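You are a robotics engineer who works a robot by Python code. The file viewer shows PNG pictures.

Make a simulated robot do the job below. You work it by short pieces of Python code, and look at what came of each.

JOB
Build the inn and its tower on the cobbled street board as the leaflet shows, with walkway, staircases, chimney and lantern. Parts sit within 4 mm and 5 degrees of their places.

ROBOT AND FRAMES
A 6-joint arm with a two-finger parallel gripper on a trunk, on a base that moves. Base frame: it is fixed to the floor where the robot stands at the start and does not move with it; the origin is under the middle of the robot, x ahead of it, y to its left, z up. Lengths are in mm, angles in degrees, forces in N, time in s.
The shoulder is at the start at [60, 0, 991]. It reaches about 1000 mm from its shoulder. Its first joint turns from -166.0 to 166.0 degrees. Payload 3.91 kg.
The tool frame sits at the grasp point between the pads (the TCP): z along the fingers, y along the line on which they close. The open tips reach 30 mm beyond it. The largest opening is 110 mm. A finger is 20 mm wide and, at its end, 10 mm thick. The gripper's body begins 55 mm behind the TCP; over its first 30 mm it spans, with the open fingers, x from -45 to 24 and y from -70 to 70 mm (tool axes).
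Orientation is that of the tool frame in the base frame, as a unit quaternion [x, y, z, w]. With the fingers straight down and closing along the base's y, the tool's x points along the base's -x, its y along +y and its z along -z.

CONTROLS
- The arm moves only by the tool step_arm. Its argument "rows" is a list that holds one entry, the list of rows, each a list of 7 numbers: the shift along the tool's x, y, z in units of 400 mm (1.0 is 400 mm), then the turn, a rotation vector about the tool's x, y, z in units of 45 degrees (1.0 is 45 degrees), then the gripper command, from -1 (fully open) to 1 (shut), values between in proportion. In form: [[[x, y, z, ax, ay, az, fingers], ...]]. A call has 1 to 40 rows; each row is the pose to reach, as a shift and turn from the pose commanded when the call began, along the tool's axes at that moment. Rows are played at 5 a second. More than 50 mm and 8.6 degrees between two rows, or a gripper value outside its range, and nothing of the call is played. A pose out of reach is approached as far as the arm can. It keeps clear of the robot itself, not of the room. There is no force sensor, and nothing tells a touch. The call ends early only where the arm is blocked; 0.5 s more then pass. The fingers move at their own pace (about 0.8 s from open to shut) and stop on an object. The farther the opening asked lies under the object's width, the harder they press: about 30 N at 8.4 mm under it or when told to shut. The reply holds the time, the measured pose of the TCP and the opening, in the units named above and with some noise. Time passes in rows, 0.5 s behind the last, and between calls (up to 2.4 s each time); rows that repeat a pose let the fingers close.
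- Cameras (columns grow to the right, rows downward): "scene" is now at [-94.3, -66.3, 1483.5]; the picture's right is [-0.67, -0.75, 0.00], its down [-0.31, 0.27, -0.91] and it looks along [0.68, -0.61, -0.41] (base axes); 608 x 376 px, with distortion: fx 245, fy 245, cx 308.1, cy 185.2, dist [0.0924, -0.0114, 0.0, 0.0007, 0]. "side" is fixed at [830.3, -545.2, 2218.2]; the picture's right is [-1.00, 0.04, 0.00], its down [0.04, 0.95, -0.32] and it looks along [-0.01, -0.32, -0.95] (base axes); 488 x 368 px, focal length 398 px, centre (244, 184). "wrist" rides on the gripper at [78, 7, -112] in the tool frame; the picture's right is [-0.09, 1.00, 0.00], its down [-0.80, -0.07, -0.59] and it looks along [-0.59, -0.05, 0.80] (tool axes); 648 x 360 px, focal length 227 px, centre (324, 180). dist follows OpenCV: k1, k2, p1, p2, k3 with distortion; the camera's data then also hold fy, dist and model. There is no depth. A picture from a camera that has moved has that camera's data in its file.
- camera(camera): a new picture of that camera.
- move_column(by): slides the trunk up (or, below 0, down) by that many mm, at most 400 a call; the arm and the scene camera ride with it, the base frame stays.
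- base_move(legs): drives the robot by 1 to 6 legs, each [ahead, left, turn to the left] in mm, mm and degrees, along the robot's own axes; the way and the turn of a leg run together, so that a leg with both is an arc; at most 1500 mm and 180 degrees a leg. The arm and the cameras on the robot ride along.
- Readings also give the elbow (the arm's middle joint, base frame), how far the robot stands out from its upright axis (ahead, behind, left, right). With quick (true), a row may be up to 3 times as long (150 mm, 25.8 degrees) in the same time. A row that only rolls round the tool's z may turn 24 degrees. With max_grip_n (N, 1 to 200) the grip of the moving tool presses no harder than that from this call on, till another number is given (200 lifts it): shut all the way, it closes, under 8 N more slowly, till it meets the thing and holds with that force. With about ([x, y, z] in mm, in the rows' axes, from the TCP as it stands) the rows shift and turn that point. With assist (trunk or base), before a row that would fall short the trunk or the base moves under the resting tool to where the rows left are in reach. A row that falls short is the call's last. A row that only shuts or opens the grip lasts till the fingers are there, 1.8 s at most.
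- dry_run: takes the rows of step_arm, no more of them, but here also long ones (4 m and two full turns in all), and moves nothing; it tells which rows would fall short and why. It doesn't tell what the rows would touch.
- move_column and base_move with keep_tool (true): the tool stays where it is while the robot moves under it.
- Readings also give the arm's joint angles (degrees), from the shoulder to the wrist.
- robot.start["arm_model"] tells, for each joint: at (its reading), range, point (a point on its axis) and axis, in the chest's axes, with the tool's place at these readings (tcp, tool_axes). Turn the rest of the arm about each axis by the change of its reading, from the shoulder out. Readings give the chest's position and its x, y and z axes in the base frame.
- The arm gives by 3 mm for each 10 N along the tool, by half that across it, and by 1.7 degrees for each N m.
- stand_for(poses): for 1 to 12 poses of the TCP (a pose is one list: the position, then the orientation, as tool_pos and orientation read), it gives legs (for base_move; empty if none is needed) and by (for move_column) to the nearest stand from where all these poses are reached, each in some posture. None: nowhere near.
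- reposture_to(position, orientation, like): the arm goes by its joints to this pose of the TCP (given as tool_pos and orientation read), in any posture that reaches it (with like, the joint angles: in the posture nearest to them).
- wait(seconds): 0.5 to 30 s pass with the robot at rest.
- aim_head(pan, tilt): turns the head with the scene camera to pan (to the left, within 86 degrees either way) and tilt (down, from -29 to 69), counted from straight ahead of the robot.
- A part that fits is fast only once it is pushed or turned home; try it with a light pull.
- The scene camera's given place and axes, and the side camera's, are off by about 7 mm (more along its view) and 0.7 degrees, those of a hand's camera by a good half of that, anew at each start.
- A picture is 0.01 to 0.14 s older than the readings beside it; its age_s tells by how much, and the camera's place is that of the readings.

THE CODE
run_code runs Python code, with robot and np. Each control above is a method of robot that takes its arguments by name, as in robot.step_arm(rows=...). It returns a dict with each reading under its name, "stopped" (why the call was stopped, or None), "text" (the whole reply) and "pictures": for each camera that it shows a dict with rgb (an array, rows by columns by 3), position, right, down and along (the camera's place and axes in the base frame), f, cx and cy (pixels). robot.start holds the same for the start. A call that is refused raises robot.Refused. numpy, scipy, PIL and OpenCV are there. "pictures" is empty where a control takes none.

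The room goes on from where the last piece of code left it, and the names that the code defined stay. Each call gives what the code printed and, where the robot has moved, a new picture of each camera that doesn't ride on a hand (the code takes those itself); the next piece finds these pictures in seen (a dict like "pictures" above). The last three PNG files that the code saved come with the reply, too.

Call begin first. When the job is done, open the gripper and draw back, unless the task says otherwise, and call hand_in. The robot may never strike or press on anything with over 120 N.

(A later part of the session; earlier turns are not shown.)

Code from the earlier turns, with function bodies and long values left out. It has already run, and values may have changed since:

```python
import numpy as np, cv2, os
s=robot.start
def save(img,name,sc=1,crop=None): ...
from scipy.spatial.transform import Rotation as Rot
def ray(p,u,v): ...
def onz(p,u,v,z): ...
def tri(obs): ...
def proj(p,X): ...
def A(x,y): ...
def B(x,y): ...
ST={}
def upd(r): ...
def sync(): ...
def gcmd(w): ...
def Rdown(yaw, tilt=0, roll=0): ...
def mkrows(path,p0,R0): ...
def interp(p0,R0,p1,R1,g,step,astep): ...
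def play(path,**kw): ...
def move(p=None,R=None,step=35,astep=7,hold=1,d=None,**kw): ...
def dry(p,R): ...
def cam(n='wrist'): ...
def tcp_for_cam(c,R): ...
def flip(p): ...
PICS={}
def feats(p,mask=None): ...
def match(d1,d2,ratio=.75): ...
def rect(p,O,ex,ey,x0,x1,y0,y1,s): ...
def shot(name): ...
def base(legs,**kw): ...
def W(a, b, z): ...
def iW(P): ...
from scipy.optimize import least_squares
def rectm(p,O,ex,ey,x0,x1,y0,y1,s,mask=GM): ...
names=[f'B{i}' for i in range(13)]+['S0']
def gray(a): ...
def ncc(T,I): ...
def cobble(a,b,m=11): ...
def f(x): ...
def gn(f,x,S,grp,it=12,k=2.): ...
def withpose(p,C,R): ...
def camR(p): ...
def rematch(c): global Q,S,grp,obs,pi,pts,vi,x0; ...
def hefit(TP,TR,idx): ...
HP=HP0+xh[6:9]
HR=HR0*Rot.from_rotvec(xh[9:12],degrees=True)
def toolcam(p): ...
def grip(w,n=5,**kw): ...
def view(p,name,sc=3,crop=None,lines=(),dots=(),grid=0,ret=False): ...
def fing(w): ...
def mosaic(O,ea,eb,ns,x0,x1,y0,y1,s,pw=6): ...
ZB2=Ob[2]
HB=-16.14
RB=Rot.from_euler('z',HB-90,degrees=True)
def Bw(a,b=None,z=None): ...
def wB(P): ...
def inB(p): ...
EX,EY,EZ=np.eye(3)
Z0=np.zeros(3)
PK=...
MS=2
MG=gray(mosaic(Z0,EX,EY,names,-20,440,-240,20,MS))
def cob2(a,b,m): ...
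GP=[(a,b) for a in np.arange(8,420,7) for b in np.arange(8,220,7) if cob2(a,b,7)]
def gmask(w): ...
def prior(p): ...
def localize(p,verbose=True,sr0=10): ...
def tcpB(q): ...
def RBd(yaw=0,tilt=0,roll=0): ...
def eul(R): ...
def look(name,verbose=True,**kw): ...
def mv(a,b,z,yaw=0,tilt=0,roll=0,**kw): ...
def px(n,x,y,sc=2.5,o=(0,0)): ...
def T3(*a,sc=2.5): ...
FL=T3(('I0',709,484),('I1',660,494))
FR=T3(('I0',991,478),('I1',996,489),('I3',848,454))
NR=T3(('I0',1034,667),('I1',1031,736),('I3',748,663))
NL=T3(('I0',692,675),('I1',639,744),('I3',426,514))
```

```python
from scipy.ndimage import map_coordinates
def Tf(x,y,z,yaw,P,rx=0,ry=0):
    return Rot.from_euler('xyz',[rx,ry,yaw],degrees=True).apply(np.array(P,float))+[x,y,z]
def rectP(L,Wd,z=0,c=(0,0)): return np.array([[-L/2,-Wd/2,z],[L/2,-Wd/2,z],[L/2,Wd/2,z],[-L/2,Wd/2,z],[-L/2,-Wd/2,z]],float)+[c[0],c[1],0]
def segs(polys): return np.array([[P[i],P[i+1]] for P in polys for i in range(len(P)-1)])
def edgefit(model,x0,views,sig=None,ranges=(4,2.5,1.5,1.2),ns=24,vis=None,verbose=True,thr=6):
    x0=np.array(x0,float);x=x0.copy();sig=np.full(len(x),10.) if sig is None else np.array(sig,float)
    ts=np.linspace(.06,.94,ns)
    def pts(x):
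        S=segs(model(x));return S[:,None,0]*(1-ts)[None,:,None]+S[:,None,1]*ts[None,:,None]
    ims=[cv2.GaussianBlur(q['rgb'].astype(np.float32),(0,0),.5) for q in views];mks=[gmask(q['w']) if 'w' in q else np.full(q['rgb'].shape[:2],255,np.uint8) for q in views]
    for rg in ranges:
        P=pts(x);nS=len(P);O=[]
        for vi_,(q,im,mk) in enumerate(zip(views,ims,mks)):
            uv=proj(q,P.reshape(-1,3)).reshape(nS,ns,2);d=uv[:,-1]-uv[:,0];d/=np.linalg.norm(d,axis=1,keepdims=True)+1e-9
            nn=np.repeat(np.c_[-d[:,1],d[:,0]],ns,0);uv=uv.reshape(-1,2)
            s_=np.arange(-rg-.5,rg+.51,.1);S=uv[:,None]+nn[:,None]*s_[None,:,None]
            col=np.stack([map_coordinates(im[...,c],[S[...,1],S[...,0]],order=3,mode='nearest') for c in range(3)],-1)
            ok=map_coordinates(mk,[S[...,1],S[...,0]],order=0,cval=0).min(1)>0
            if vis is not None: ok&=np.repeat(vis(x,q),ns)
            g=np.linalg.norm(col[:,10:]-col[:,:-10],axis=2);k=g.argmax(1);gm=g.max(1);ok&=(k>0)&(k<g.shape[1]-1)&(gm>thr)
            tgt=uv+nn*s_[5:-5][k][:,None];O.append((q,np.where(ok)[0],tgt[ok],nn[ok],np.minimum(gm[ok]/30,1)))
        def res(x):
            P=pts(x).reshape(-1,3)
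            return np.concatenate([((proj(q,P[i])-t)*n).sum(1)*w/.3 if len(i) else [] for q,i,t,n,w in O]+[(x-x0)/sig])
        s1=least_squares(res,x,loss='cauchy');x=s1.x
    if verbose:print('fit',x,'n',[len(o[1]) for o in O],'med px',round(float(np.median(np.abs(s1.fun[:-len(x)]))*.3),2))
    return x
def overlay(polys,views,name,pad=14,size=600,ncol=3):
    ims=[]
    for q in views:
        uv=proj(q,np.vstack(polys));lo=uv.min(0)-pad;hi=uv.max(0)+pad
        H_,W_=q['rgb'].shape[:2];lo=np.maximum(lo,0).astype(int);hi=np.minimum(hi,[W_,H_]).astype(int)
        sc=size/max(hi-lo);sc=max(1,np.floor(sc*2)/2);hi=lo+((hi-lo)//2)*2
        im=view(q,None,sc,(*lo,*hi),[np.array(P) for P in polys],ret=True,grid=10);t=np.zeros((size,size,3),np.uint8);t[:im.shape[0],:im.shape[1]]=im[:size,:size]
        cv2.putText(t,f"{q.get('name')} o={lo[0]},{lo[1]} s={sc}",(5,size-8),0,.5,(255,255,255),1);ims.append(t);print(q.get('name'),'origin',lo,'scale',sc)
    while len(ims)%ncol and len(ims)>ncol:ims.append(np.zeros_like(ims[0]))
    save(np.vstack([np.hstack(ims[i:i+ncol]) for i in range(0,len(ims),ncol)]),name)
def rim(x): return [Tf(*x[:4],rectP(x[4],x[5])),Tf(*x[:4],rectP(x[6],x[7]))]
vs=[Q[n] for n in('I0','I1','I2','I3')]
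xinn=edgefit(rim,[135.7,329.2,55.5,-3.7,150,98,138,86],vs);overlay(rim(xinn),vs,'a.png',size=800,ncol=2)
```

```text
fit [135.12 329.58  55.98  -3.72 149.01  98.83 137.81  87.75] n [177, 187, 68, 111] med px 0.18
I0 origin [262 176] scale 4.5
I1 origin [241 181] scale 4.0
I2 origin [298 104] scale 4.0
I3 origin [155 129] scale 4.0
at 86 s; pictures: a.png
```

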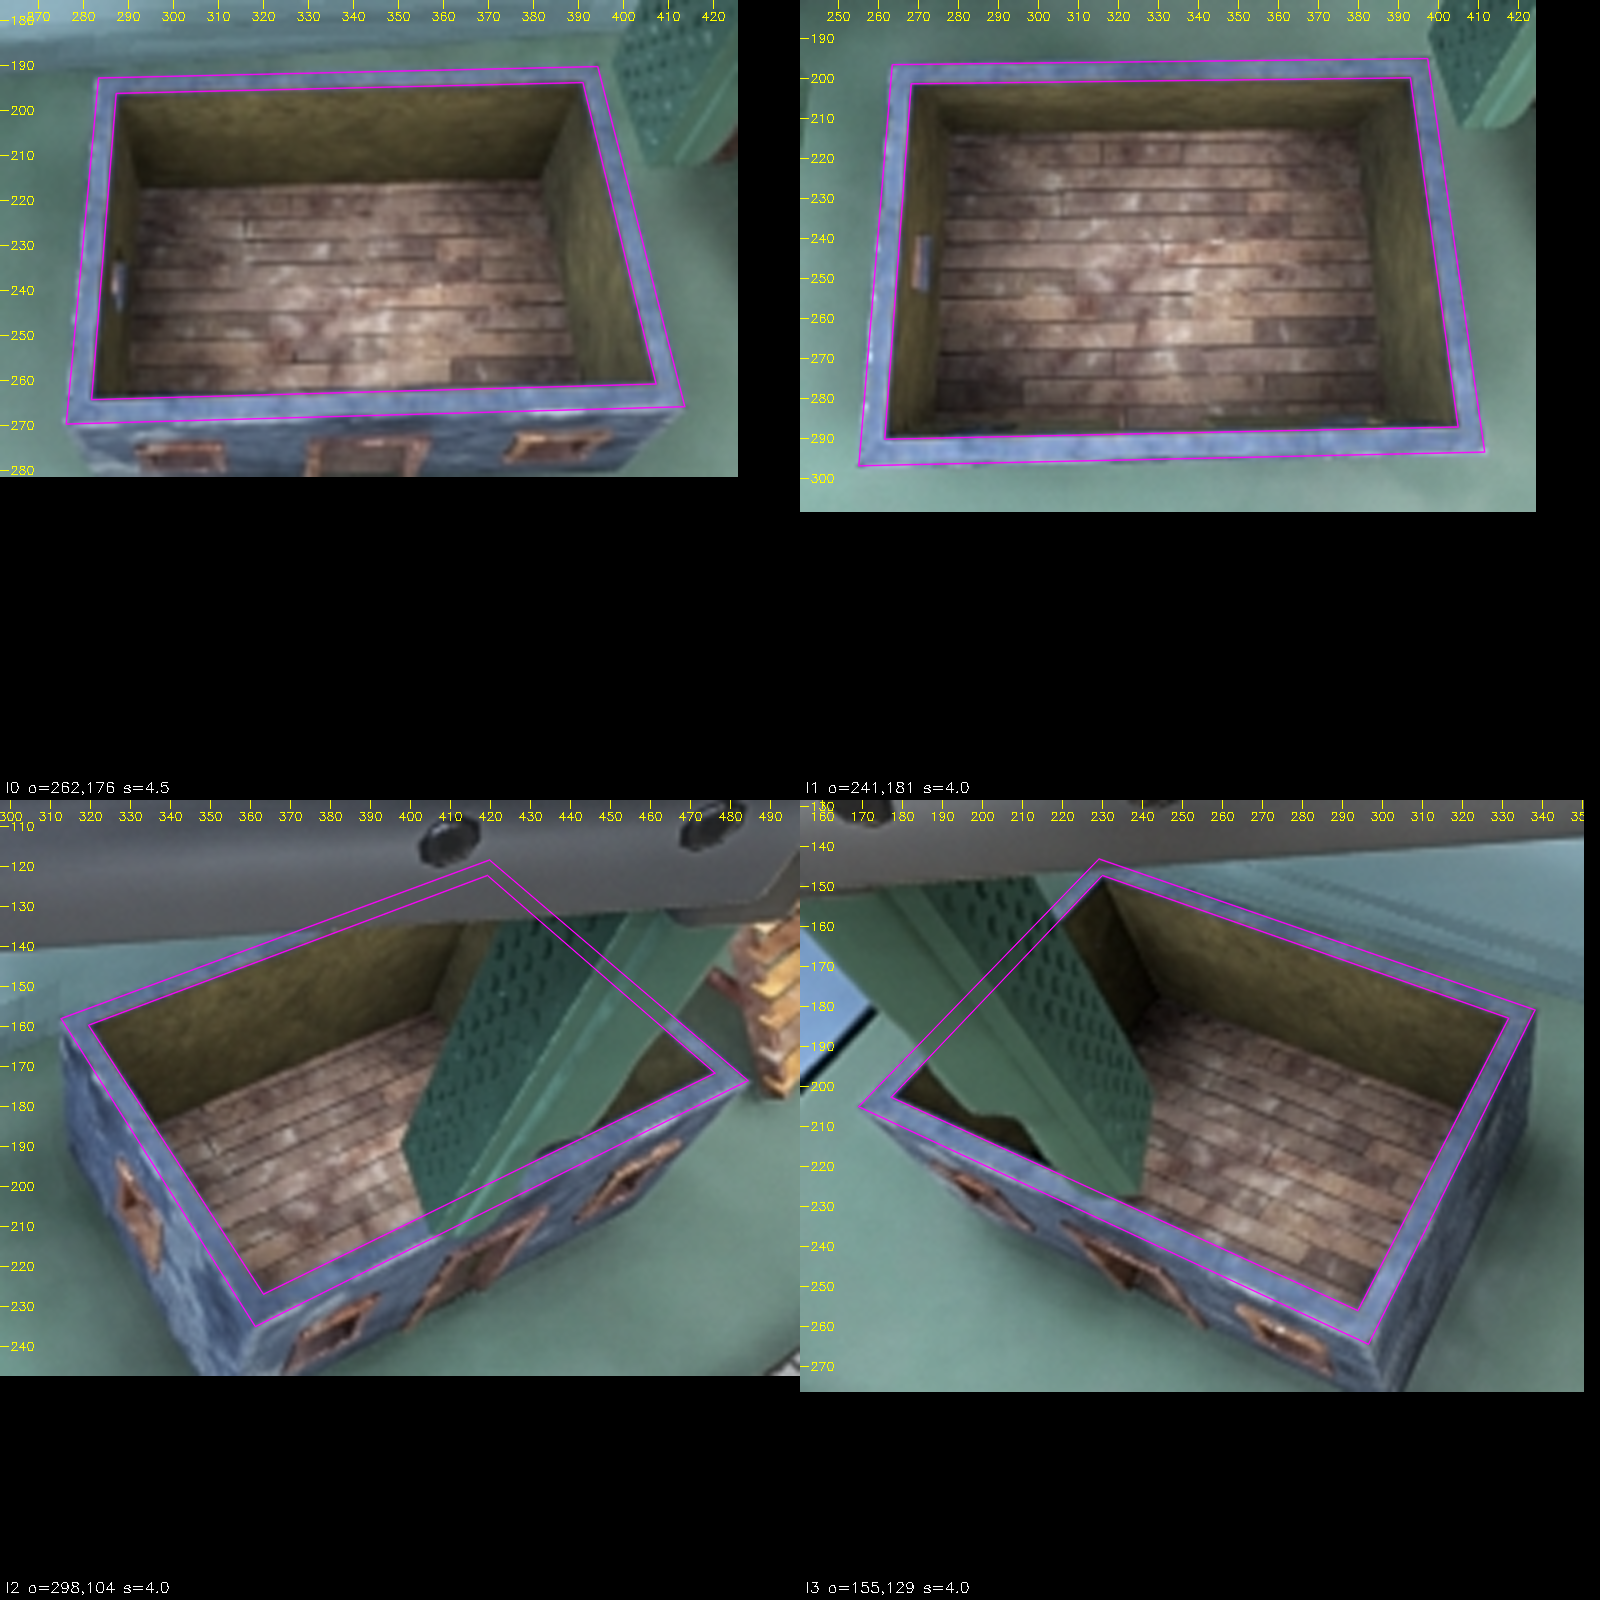

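```python
def face(q,O,ex,x0,x1,z0,z1,s=4,lab=True):
    im=rect(q,np.array(O,float),np.array(ex,float),-EZ,x0,x1,-z1,-z0,s).copy()
    for z in range(int(np.ceil(z0/10))*10,int(z1),10):
        Y=int((z1-z)*s);cv2.line(im,(0,Y),(14,Y),(255,255,0),1);cv2.line(im,(im.shape[1]-14,Y),(im.shape[1],Y),(255,255,0),1);cv2.putText(im,str(z),(16,Y+4),0,.35,(255,255,0),1)
    for x in range(int(np.ceil(x0/10))*10,int(x1),10):
        X=int((x-x0)*s);cv2.line(im,(X,0),(X,8),(255,255,0),1);cv2.putText(im,str(x),(X-10,18),0,.3,(255,255,0),1)
    return im
O=Tf(xinn[0],xinn[1],0,xinn[3],[0,-49.4,0]);ex=Tf(0,0,0,xinn[3],[1,0,0])
a=np.hstack([face(Q[n],O,ex,-90,90,-25,65) for n in('B7','B0')])
b=np.hstack([face(Q[n],[0,198.5,0],EX,60,150,-10,5,8) for n in('B6','B1')])
c_=np.hstack([face(Q[n],[0,0,0],EX,160,250,-20,5,8) for n in('B6','B0')])
save(np.vstack([a,b,c_]),'a.png')
```

```text
at 86 s; pictures: a.png
```

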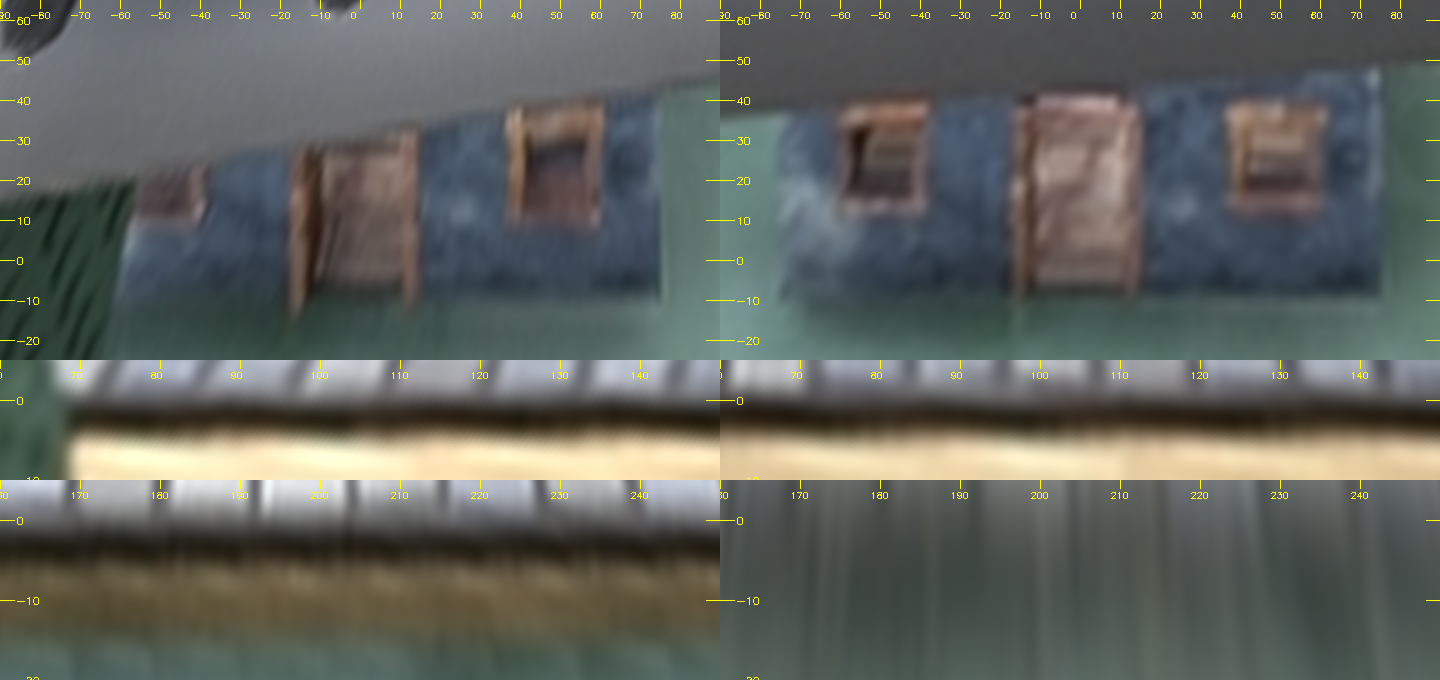

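```python
def RtB(yaw=0,tilt=0,roll=0): return RB.inv()*RBd(yaw,tilt,roll)
CNT=[0]
def where(opt=True):
    CNT[0]+=1;n=f'v{CNT[0]}';p=shot(n)
    if opt:q=localize(p,False)
    else:q=prior(p);q['ok']=False
    t,R=tcpB(q);q['tb']=t;q['Rb']=R;Q['last']=q;del PICS[n];return q
def servo(t,R,tol=.4,atol=.2,n=4,opt=True,first=True,step=35,verbose=True):
    t=np.array(t,float)
    if first: move(Bw(t),RB*R,step=step,hold=2)
    for i in range(n+1):
        q=where(opt);e=t-q['tb'];ea=R*q['Rb'].inv()
        if verbose:print('  servo e',e,ea.as_rotvec(degrees=True),'opt' if q['ok'] else 'enc')
        if (np.abs(e).max()<tol and np.degrees(ea.magnitude())<atol) or i==n:break
        assert np.linalg.norm(e)<8
        qmove(ST['cp']+RB.apply(e),RB*ea*RB.inv()*ST['cR'])
    return q
def qmove(p,R,step=35,hold=2):
    path=interp(ST['cp'],ST['cR'],np.array(p,float),R,ST['g'],step,7);return play(path+[path[-1]]*hold)
def rel(d,step=10,hold=2): return qmove(ST['cp']+RB.apply(np.array(d,float)),ST['cR'],step,hold)
def fingB(t,R,w):
    L=[]
    for s_ in(1,-1):
        L.append(t+R.apply([[x,s_*(w/2+y),30] for x,y in((10,0),(10,10),(-10,10),(-10,0),(10,0))]))
    return L
R=RtB(-90+xinn[3]);print(dry(Bw(xinn[0],xinn[1],72),RB*R))
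move(Bw(xinn[0],xinn[1],160),RB*R)
q=servo([xinn[0],xinn[1],100],R);print(ST['r']['joint angles'])
x=edgefit(rim,xinn,[q],sig=[5,5,.3,3,.1,.1,.1,.1])
view(q,'a.png',2.5,lines=rim(xinn)+[(L,(255,255,0)) for L in fingB(q['tb']-[0,0,14],q['Rb'],110)])
```

```text
every row is in reach
  err [4.73 1.92 1.28] [-0.06 -0.32  0.32]
  servo e [ 3.03 -4.2  -2.05] [-0.1  -0.03 -0.22] opt
  servo e [-0.64  0.26  1.11] [-0.08 -0.01  0.31] opt
  servo e [0.77 0.32 0.1 ] [ 0.05  0.03 -0.23] opt
  servo e [-0.72  0.38 -0.13] [ 0.01  0.02 -0.21] opt
  servo e [-0.21  0.52 -0.1 ] [0.09 0.06 0.31] opt
[-15.6, 61.4, 0.0, 50.0, -0.1, 68.5, 109.9]
fit [135.11 329.67  56.12  -3.65 150.02  98.85 137.75  87.86] n [155] med px 0.17
at 93 s; pictures: scene, side, a.png
```

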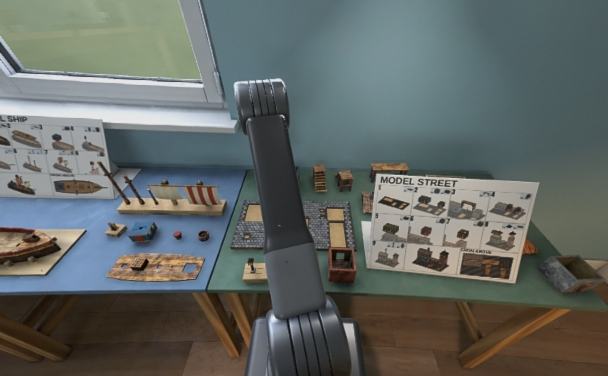

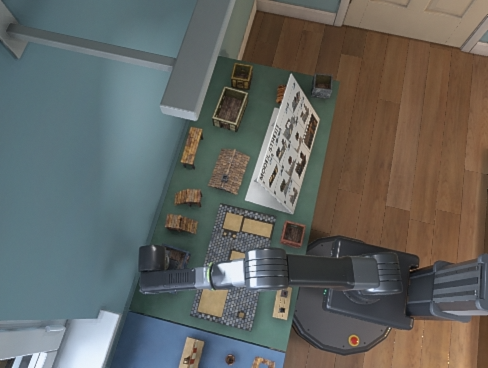

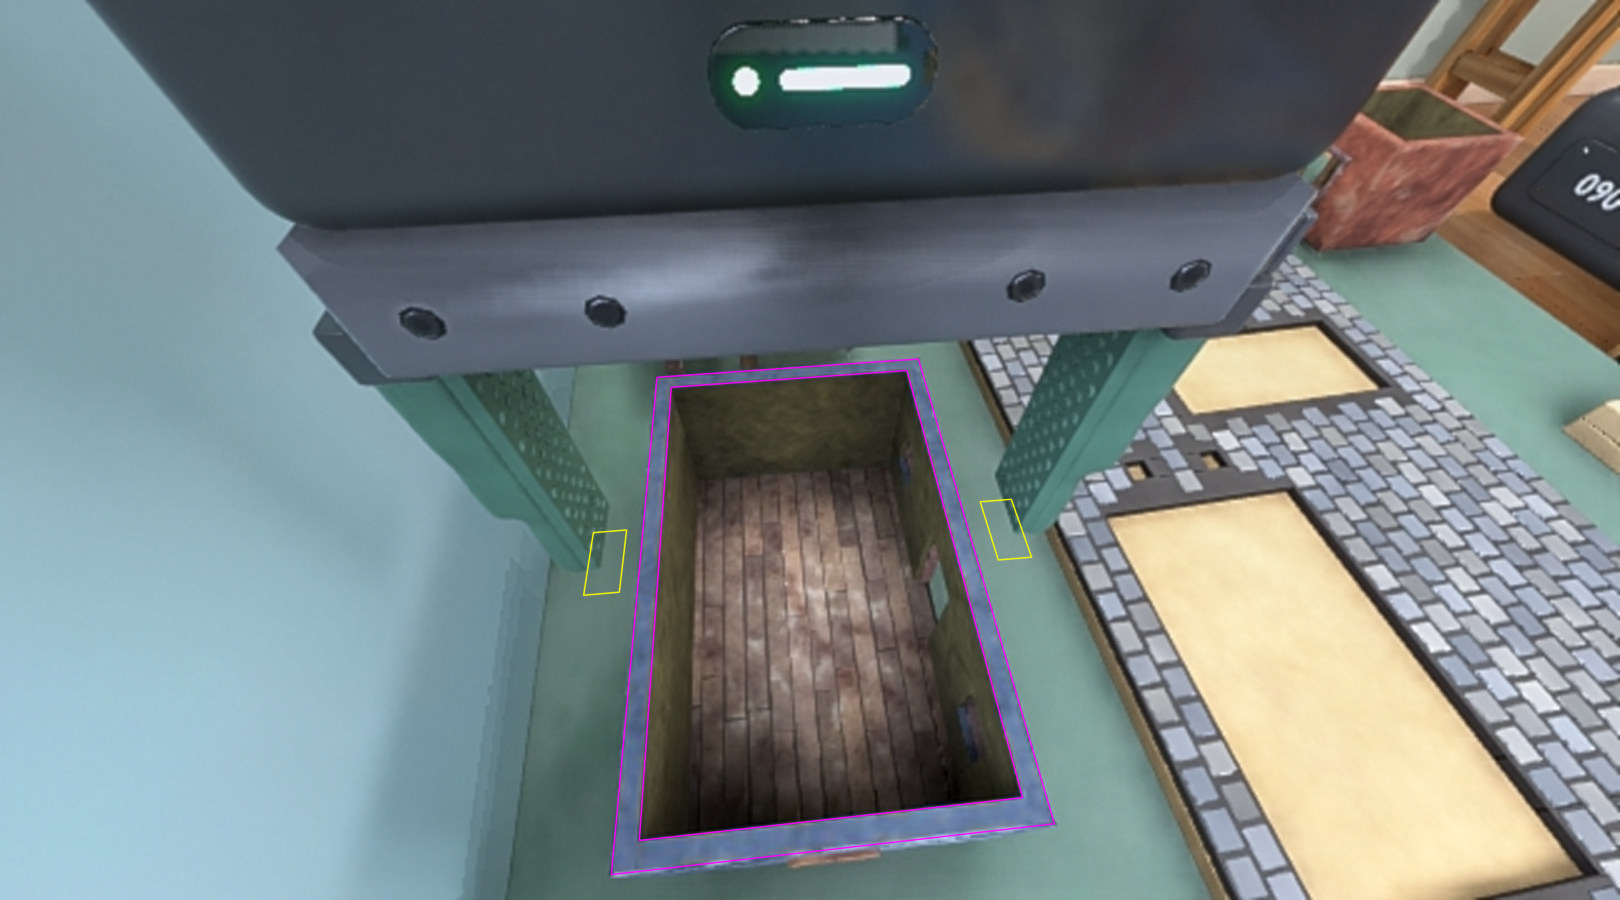

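```python
def osync(q): ST['cp']=Bw(q['tb']);ST['cR']=RB*q['Rb']
def servo(t,R,tol=.5,atol=.3,n=4,opt=True,first=True,step=35,verbose=True,gain=.75):
    t=np.array(t,float)
    if first: qmove(Bw(t),RB*R,step=step,hold=2)
    for i in range(n+1):
        q=where(opt);e=t-q['tb'];ea=(R*q['Rb'].inv()).as_rotvec(degrees=True)
        done=(np.abs(e).max()<tol and np.abs(ea).max()<atol) or i==n
        if verbose and (i==0 or done):print(f'  servo{i} e',e,ea,'opt' if q['ok'] else 'enc')
        if done:break
        assert np.linalg.norm(e)<9
        g=1 if np.linalg.norm(e)>2 else gain
        qmove(ST['cp']+RB.apply(e*g),RB*Rot.from_rotvec(ea*.7,degrees=True)*RB.inv()*ST['cR'])
    osync(q);return q
osync(q)
q=servo([xinn[0],xinn[1],72],R,step=10,tol=.7)
r=grip(0,7,max_grip_n=20);print(r['gripper_width'])
q=look('Ig');x=edgefit(rim,xinn,[q],sig=[5,5,.3,3,1,.1,.1,.1])
r=rel([0,0,40]);print(r['gripper_width'])
q=look('Ih')
def rim6(dims):
    return lambda x:[Tf(*x[:4],rectP(*dims[:2]),x[4],x[5]),Tf(*x[:4],rectP(*dims[2:]),x[4],x[5])]
DI=(150,99,137.8,87.8)
x=edgefit(rim6(DI),[x[0],x[1],x[2]+40,x[3],0,0],[q],sig=[3,3,2,2,1,1])
view(q,'a.png',2.5,lines=rim6(DI)(x))
```

```text
servo0 e [ 0.47  0.11 -2.  ] [0.09 0.04 0.3 ] opt
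  servo4 e [-0.39 -0.68  0.52] [ 0.19 -0.16 -0.17] opt
99.2
  loc n 229 px 0.048 shift [-0.03 -0.24  1.03 -0.   -0.02 -0.06]
Ig tcp [134.97 329.66  71.04] [-93.55  -0.02  -0.26] w 99.2
fit [135.13 329.69  56.45  -3.66 150.01  98.82 137.81  87.77] n [101] med px 0.1
99.2
  loc n 320 px 0.047 shift [-0.7  -0.57 -0.18 -0.06 -0.02 -0.04]
Ih tcp [135.33 330.07 111.24] [-93.53  -0.01  -0.31] w 99.2
fit [135.48 330.03  96.57  -3.64   0.07   0.05] n [99] med px 0.11
at 101 s; pictures: scene, side, a.png
```

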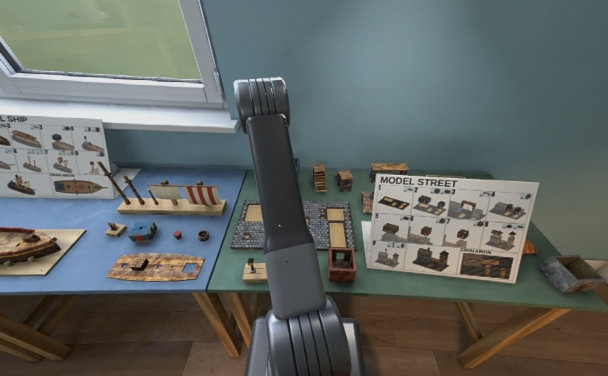

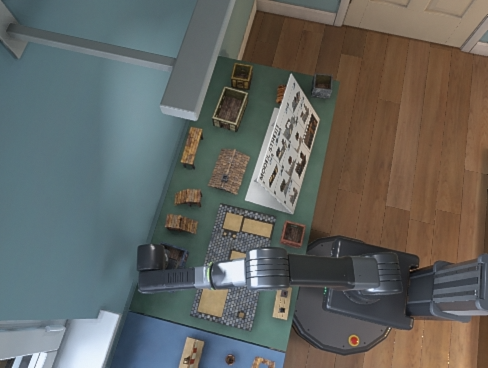

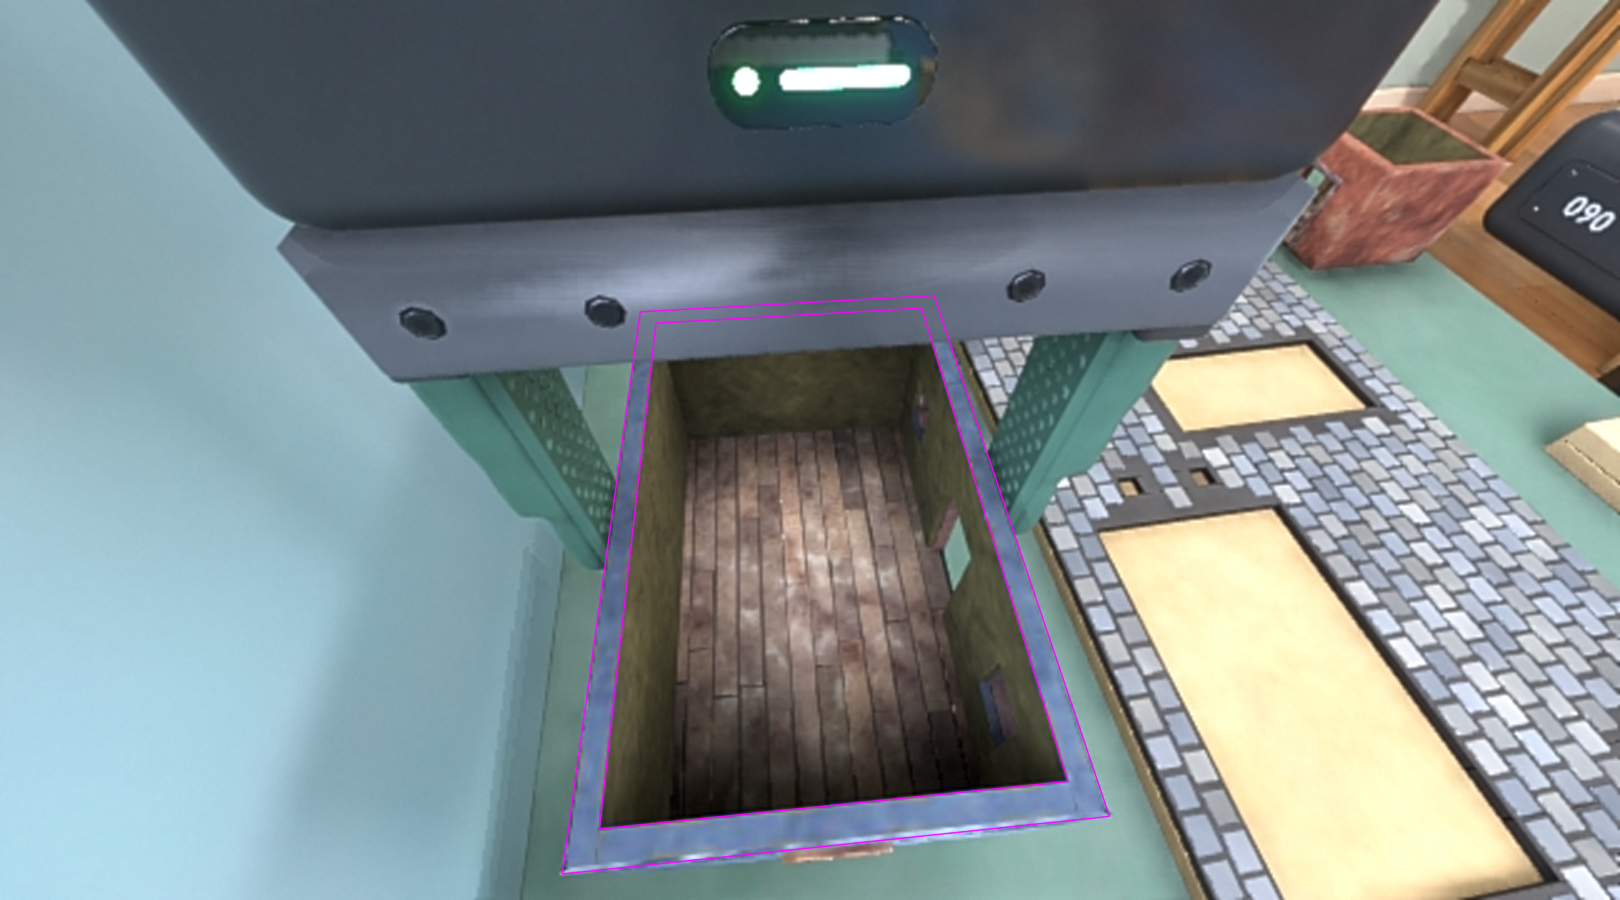

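```python
HOLD={}
def sethold(q,x):
    Rp=Rot.from_euler('xyz',[x[4],x[5],x[3]],degrees=True) if len(x)==6 else Rot.from_euler('z',x[3],degrees=True)
    HOLD['t']=q['Rb'].inv().apply(np.array(x[:3])-q['tb']);HOLD['R']=q['Rb'].inv()*Rp;print('hold',HOLD['t'],HOLD['R'].as_euler('xyz',degrees=True))
def tcpfor(pos,yaw):
    R=Rot.from_euler('z',yaw,degrees=True)*HOLD['R'].inv();return np.array(pos,float)-R.apply(HOLD['t']),R
def held(q):
    e=(q['Rb']*HOLD['R']).as_euler('xyz',degrees=True);return np.r_[q['tb']+q['Rb'].apply(HOLD['t']),e[2],e[0],e[1]]
def pko(k,z=0):
    a0,a1,b0,b1=PK[k];return np.array([[a0,b0,z],[a1,b0,z],[a1,b1,z],[a0,b1,z],[a0,b0,z]],float)
sethold(q,x);osync(q)
t,R=tcpfor([89.5,154.4,96],0);qmove(Bw(t),RB*R,step=20)
q=servo(*tcpfor([89.5,154.4,73],0),step=10,n=6,tol=.45,atol=.25)
x=edgefit(rim6(DI),held(q),[q],sig=[3,3,2,2,1,1]);print(held(q))
view(q,'a.png',2.5,lines=rim6(DI)(x)+[(pko('inn'),(255,255,0))])
```

```text
hold [-0.16  0.06 14.67] [-179.62   -0.04 -179.89]
  servo0 e [ 0.14  1.19 -0.49] [ 0.02 -0.13  0.3 ] opt
  servo5 e [-0.21 -0.26  0.06] [-0.17  0.06 -0.06] opt
fit [ 89.73 154.79  72.9    0.02  -0.15  -0.04] n [93] med px 0.11
[ 89.72 154.71  72.94   0.06   0.17  -0.06]
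at 109 s; pictures: scene, side, a.png
```

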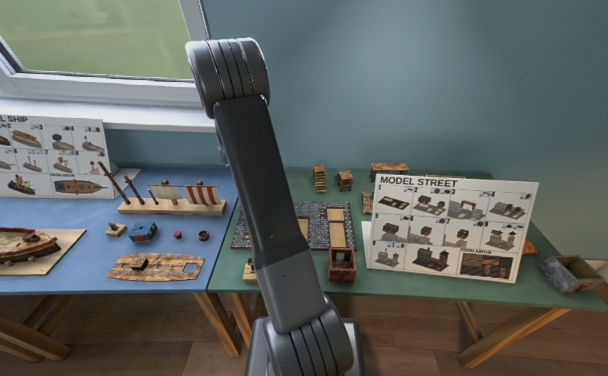

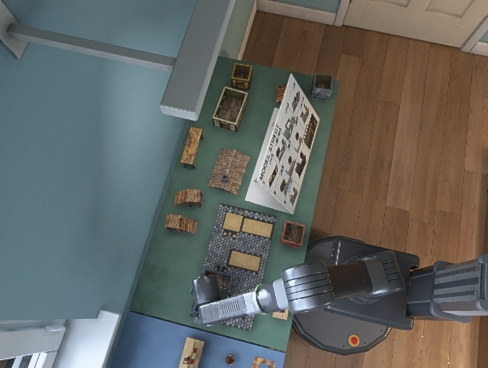

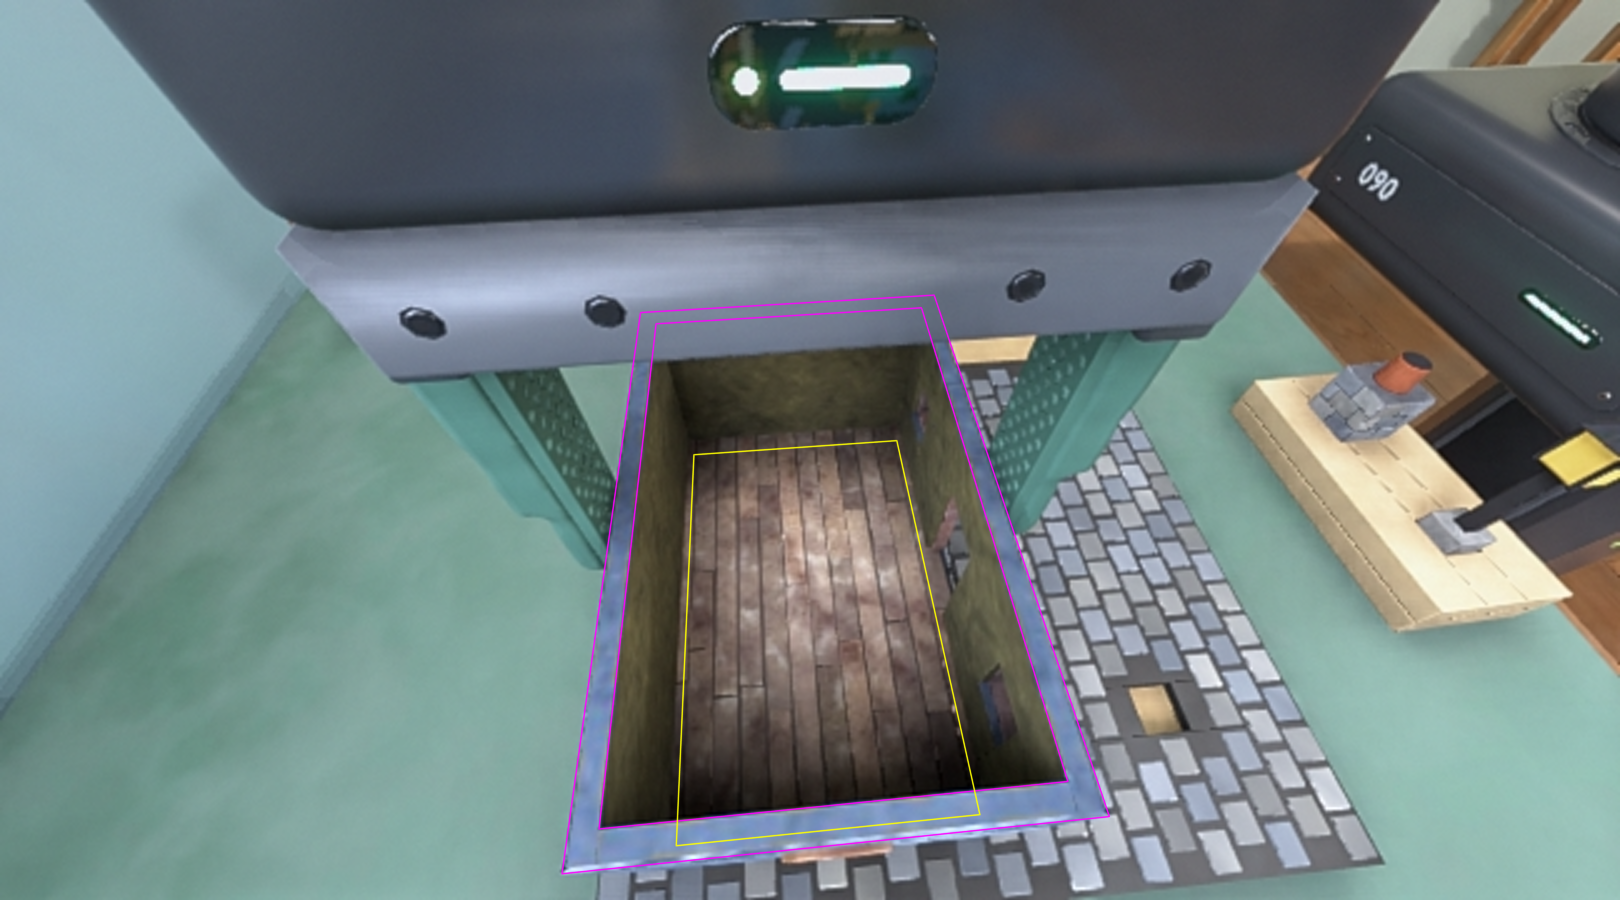

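```python
def lower(steps,model=None,tgt=None):
    for dz in steps:
        d=np.array([0,0,-dz],float)
        rel(d,step=3,hold=1);q=where();h=held(q)
        s=f'cmd z {wB(ST["cp"])[2]:.2f} tcp {q["tb"]} held {h}'
        if model is not None: s+=f' fit {edgefit(model,h,[q],sig=[3,3,2,2,1,1],verbose=False)}'
        print(s)
    return q
q=lower([4,2,1.5,1],rim6(DI))
```

```text
cmd z 83.61 tcp [ 89.05 153.63  85.01] held [ 89.18 153.69  70.34  -0.07   0.39   0.15] fit [ 89.17 153.74  70.32  -0.11   0.24   0.18]
cmd z 81.61 tcp [ 89.   154.15  82.  ] held [ 89.16 154.18  67.33  -0.05   0.26   0.05] fit [ 89.15 154.22  67.24  -0.11   0.1    0.17]
cmd z 80.11 tcp [ 89.14 154.22  81.06] held [ 89.28 154.23  66.39  -0.03   0.2    0.11] fit [ 89.28 154.27  66.35  -0.07   0.02   0.2 ]
cmd z 79.11 tcp [ 89.17 153.97  81.26] held [ 89.3  154.03  66.59  -0.03   0.39   0.14] fit [ 89.31 154.09  66.49  -0.06   0.19   0.2 ]
at 111 s; pictures: scene, side
```

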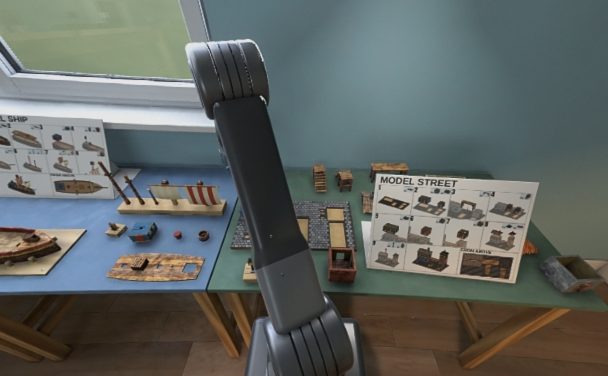

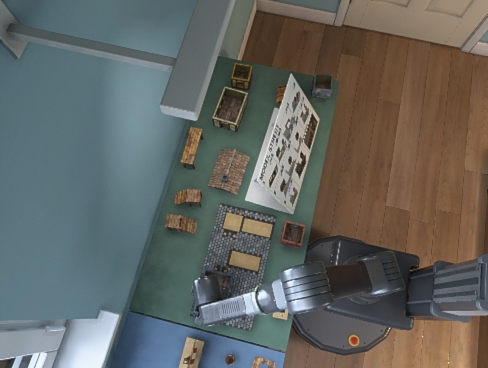

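```python
q=lower([.7],rim6(DI))
r=grip(110,6);rel([0,0,45],step=12)
q=look('Ip');x=edgefit(rim6(DI),[89.5,154.4,66.4,0,0,0],[q],sig=[3,3,2,2,1,1]);osync(q)
mv(100,60,140,0,10);q2=look('Ip2');x=edgefit(rim6(DI),x,[q,q2],sig=[3,3,2,2,1,1]);XI=x
view(q2,'a.png',2.5,lines=rim6(DI)(x))
```

```text
cmd z 78.41 tcp [ 89.19 154.05  81.09] held [ 89.32 154.09  66.42  -0.03   0.32   0.14] fit [ 89.33 154.18  66.33  -0.07   0.02   0.16]
  loc n 197 px 0.061 shift [ 0.67  0.86 -1.11 -0.2   0.18 -0.08]
Ip tcp [ 89.65 153.18 123.54] [-89.95  -0.07  -0.43] w 109.7
fit [ 89.41 154.32  66.34  -0.05   0.28   0.4 ] n [174] med px 0.19
  loc n 644 px 0.039 shift [ 0.72 -0.73  0.75  0.    0.06  0.07]
Ip2 tcp [100.37  60.3  139.23] [ 0.02 10.36 -0.21] w 109.7
fit [ 89.41 154.35  66.16  -0.02   0.13   0.33] n [174, 108] med px 0.19
at 118 s; pictures: scene, side, a.png
```

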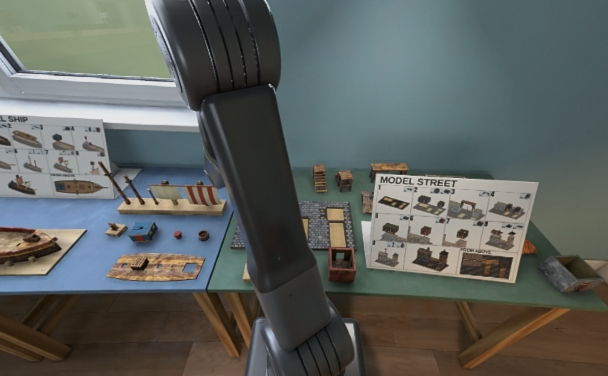

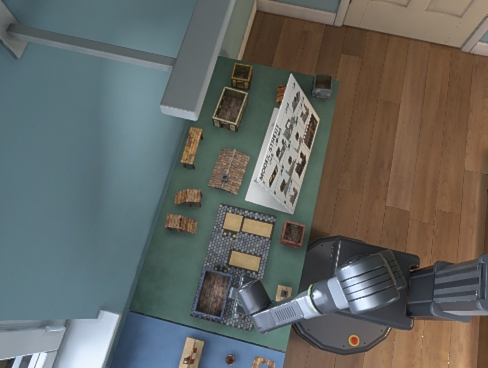

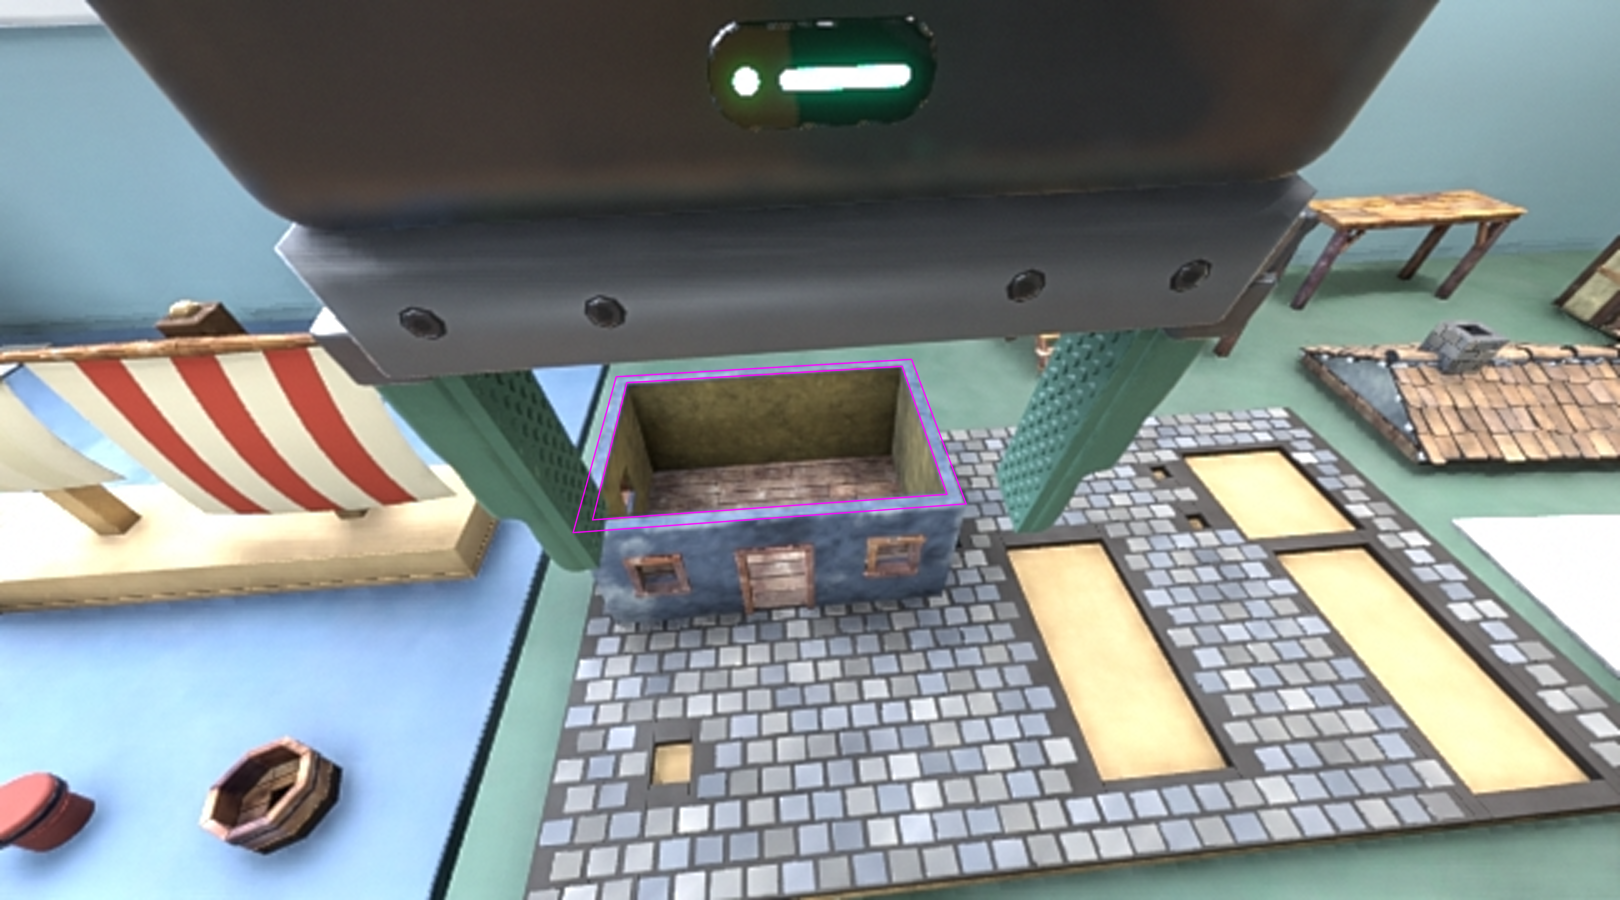

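```python
sd0=s['pictures']['side']
for n,a,z in [('boardNR',(625,705),0),('boardFR',(402,655),0),('grey',(812,168),55),('yellow',(490,125),55),('innup',(442,255),55),('walk',(288,425),55),('roof',(438,525),10),('troof',(655,215),0),('red',(695,768),55),('holder',(650,1050),0),('tNR',(878,163),-14),('leafTR',(685,133),240),('leafBR',(800,318),-14),('leafbackL',(502,640),-14),('leafbackR',(620,272),-14)]:
    print(n,wB(onz(sd0,120+a[0]/4,40+a[1]/4,z+ZB2)))
def robB():
    x,y,h=ST['r']['robot x, y, heading'];return np.r_[wB([x,y,0])[:2],h-HB]
def drive(a,b):
    x,y,h=ST['r']['robot x, y, heading'];d=Rot.from_euler('z',-h,degrees=True).apply(Bw(a,b,0)-[x,y,0]);dh=HB-h
    dh=dh if abs(dh)>1.5 else 0
    ah,lf=float(d[0]),float(d[1])
    legs=[[ah,0,0],[0,lf,dh]] if ah<0 else [[0,lf,0],[ah,0,dh]]
    legs=[l for l in legs if max(abs(l[0]),abs(l[1]))>8 or l[2]]
    base(legs);print('robot in board frame',robB(),'tcp',wB(ST['p']))
mv(255,100,360)
drive(960,-560)
```

```text
boardNR [420.33  -1.66   0.  ]
boardFR [416.93 215.25   0.  ]
grey [1000.94  -64.25   55.  ]
yellow [971.41 266.81  55.  ]
innup [813.08 276.8   55.  ]
walk [598.32 374.31  55.  ]
roof [549.48 213.93  10.  ]
troof [942.79  81.6    0.  ]
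red [364.63 -73.89  55.  ]
holder [120.75 -90.43   0.  ]
tNR [1071.   -136.39  -14.  ]
leafTR [883.21  64.71 240.  ]
leafBR [868.7  -88.98 -14.  ]
leafbackL [458.26 127.2  -14.  ]
leafbackR [876.18 103.32 -14.  ]
  err [2.48 1.95 1.28] [-0.13 -0.1  -0.07]
base [6.9, -1269.8, -16.0] None [483.6, -1403.6, 1118.2]
robot in board frame [ 968.12 -559.27    0.14] tcp [964.13 -64.16 361.98]
at 125 s; pictures: scene, side
```

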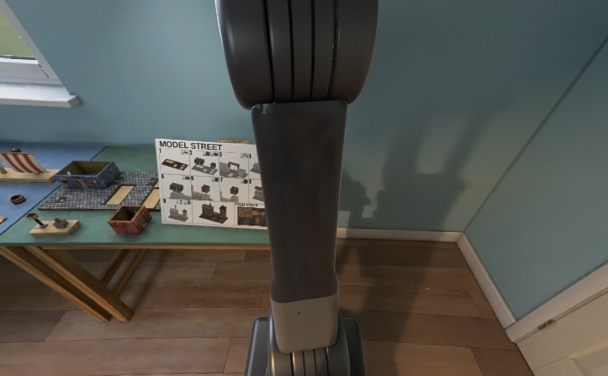

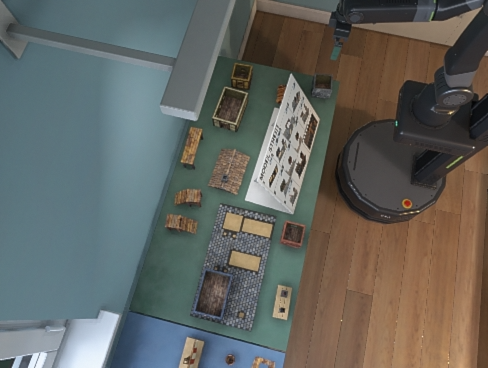

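```python
def lookE(name):
    p=shot(name);q=prior(p);q['ok']=False;t,R=tcpB(q);q['tb']=t;q['Rb']=R;Q[name]=q;return q
def tour(vs,opt=False):
    for n,v in vs:
        d=dry(Bw(*v[:3]),RBd(*v[3:]))
        if 'every' not in d: print(n,d);continue
        qmove(Bw(*v[:3]),RBd(*v[3:]));q=look(n) if opt else lookE(n);print(n,q['tb'],ST['r']['joint angles'])
tour([('G0',(1000,-60,200,0,0)),('G1',(1000,-90,120,0,0)),('G2',(1060,-90,130,35,0))])
view(Q['G0'],'a.png',2.5,grid=20);view(Q['G1'],'b.png',2.5,grid=20);view(Q['G2'],'c.png',2.5,grid=20)
```

```text
G0 [1000.61  -58.91  198.88] [-3.9, 28.4, 0.0, 93.6, 0.0, 58.0, 4.2]
G1 [1000.4   -90.2   119.48] [-4.3, 33.7, 0.0, 102.9, -0.1, 43.3, 4.6]
G2 [1059.93  -89.43  126.98] [4.0, 33.4, 0.0, 101.1, -0.1, 45.5, -38.8]
at 129 s; pictures: scene, side, a.png, b.png, c.png
```

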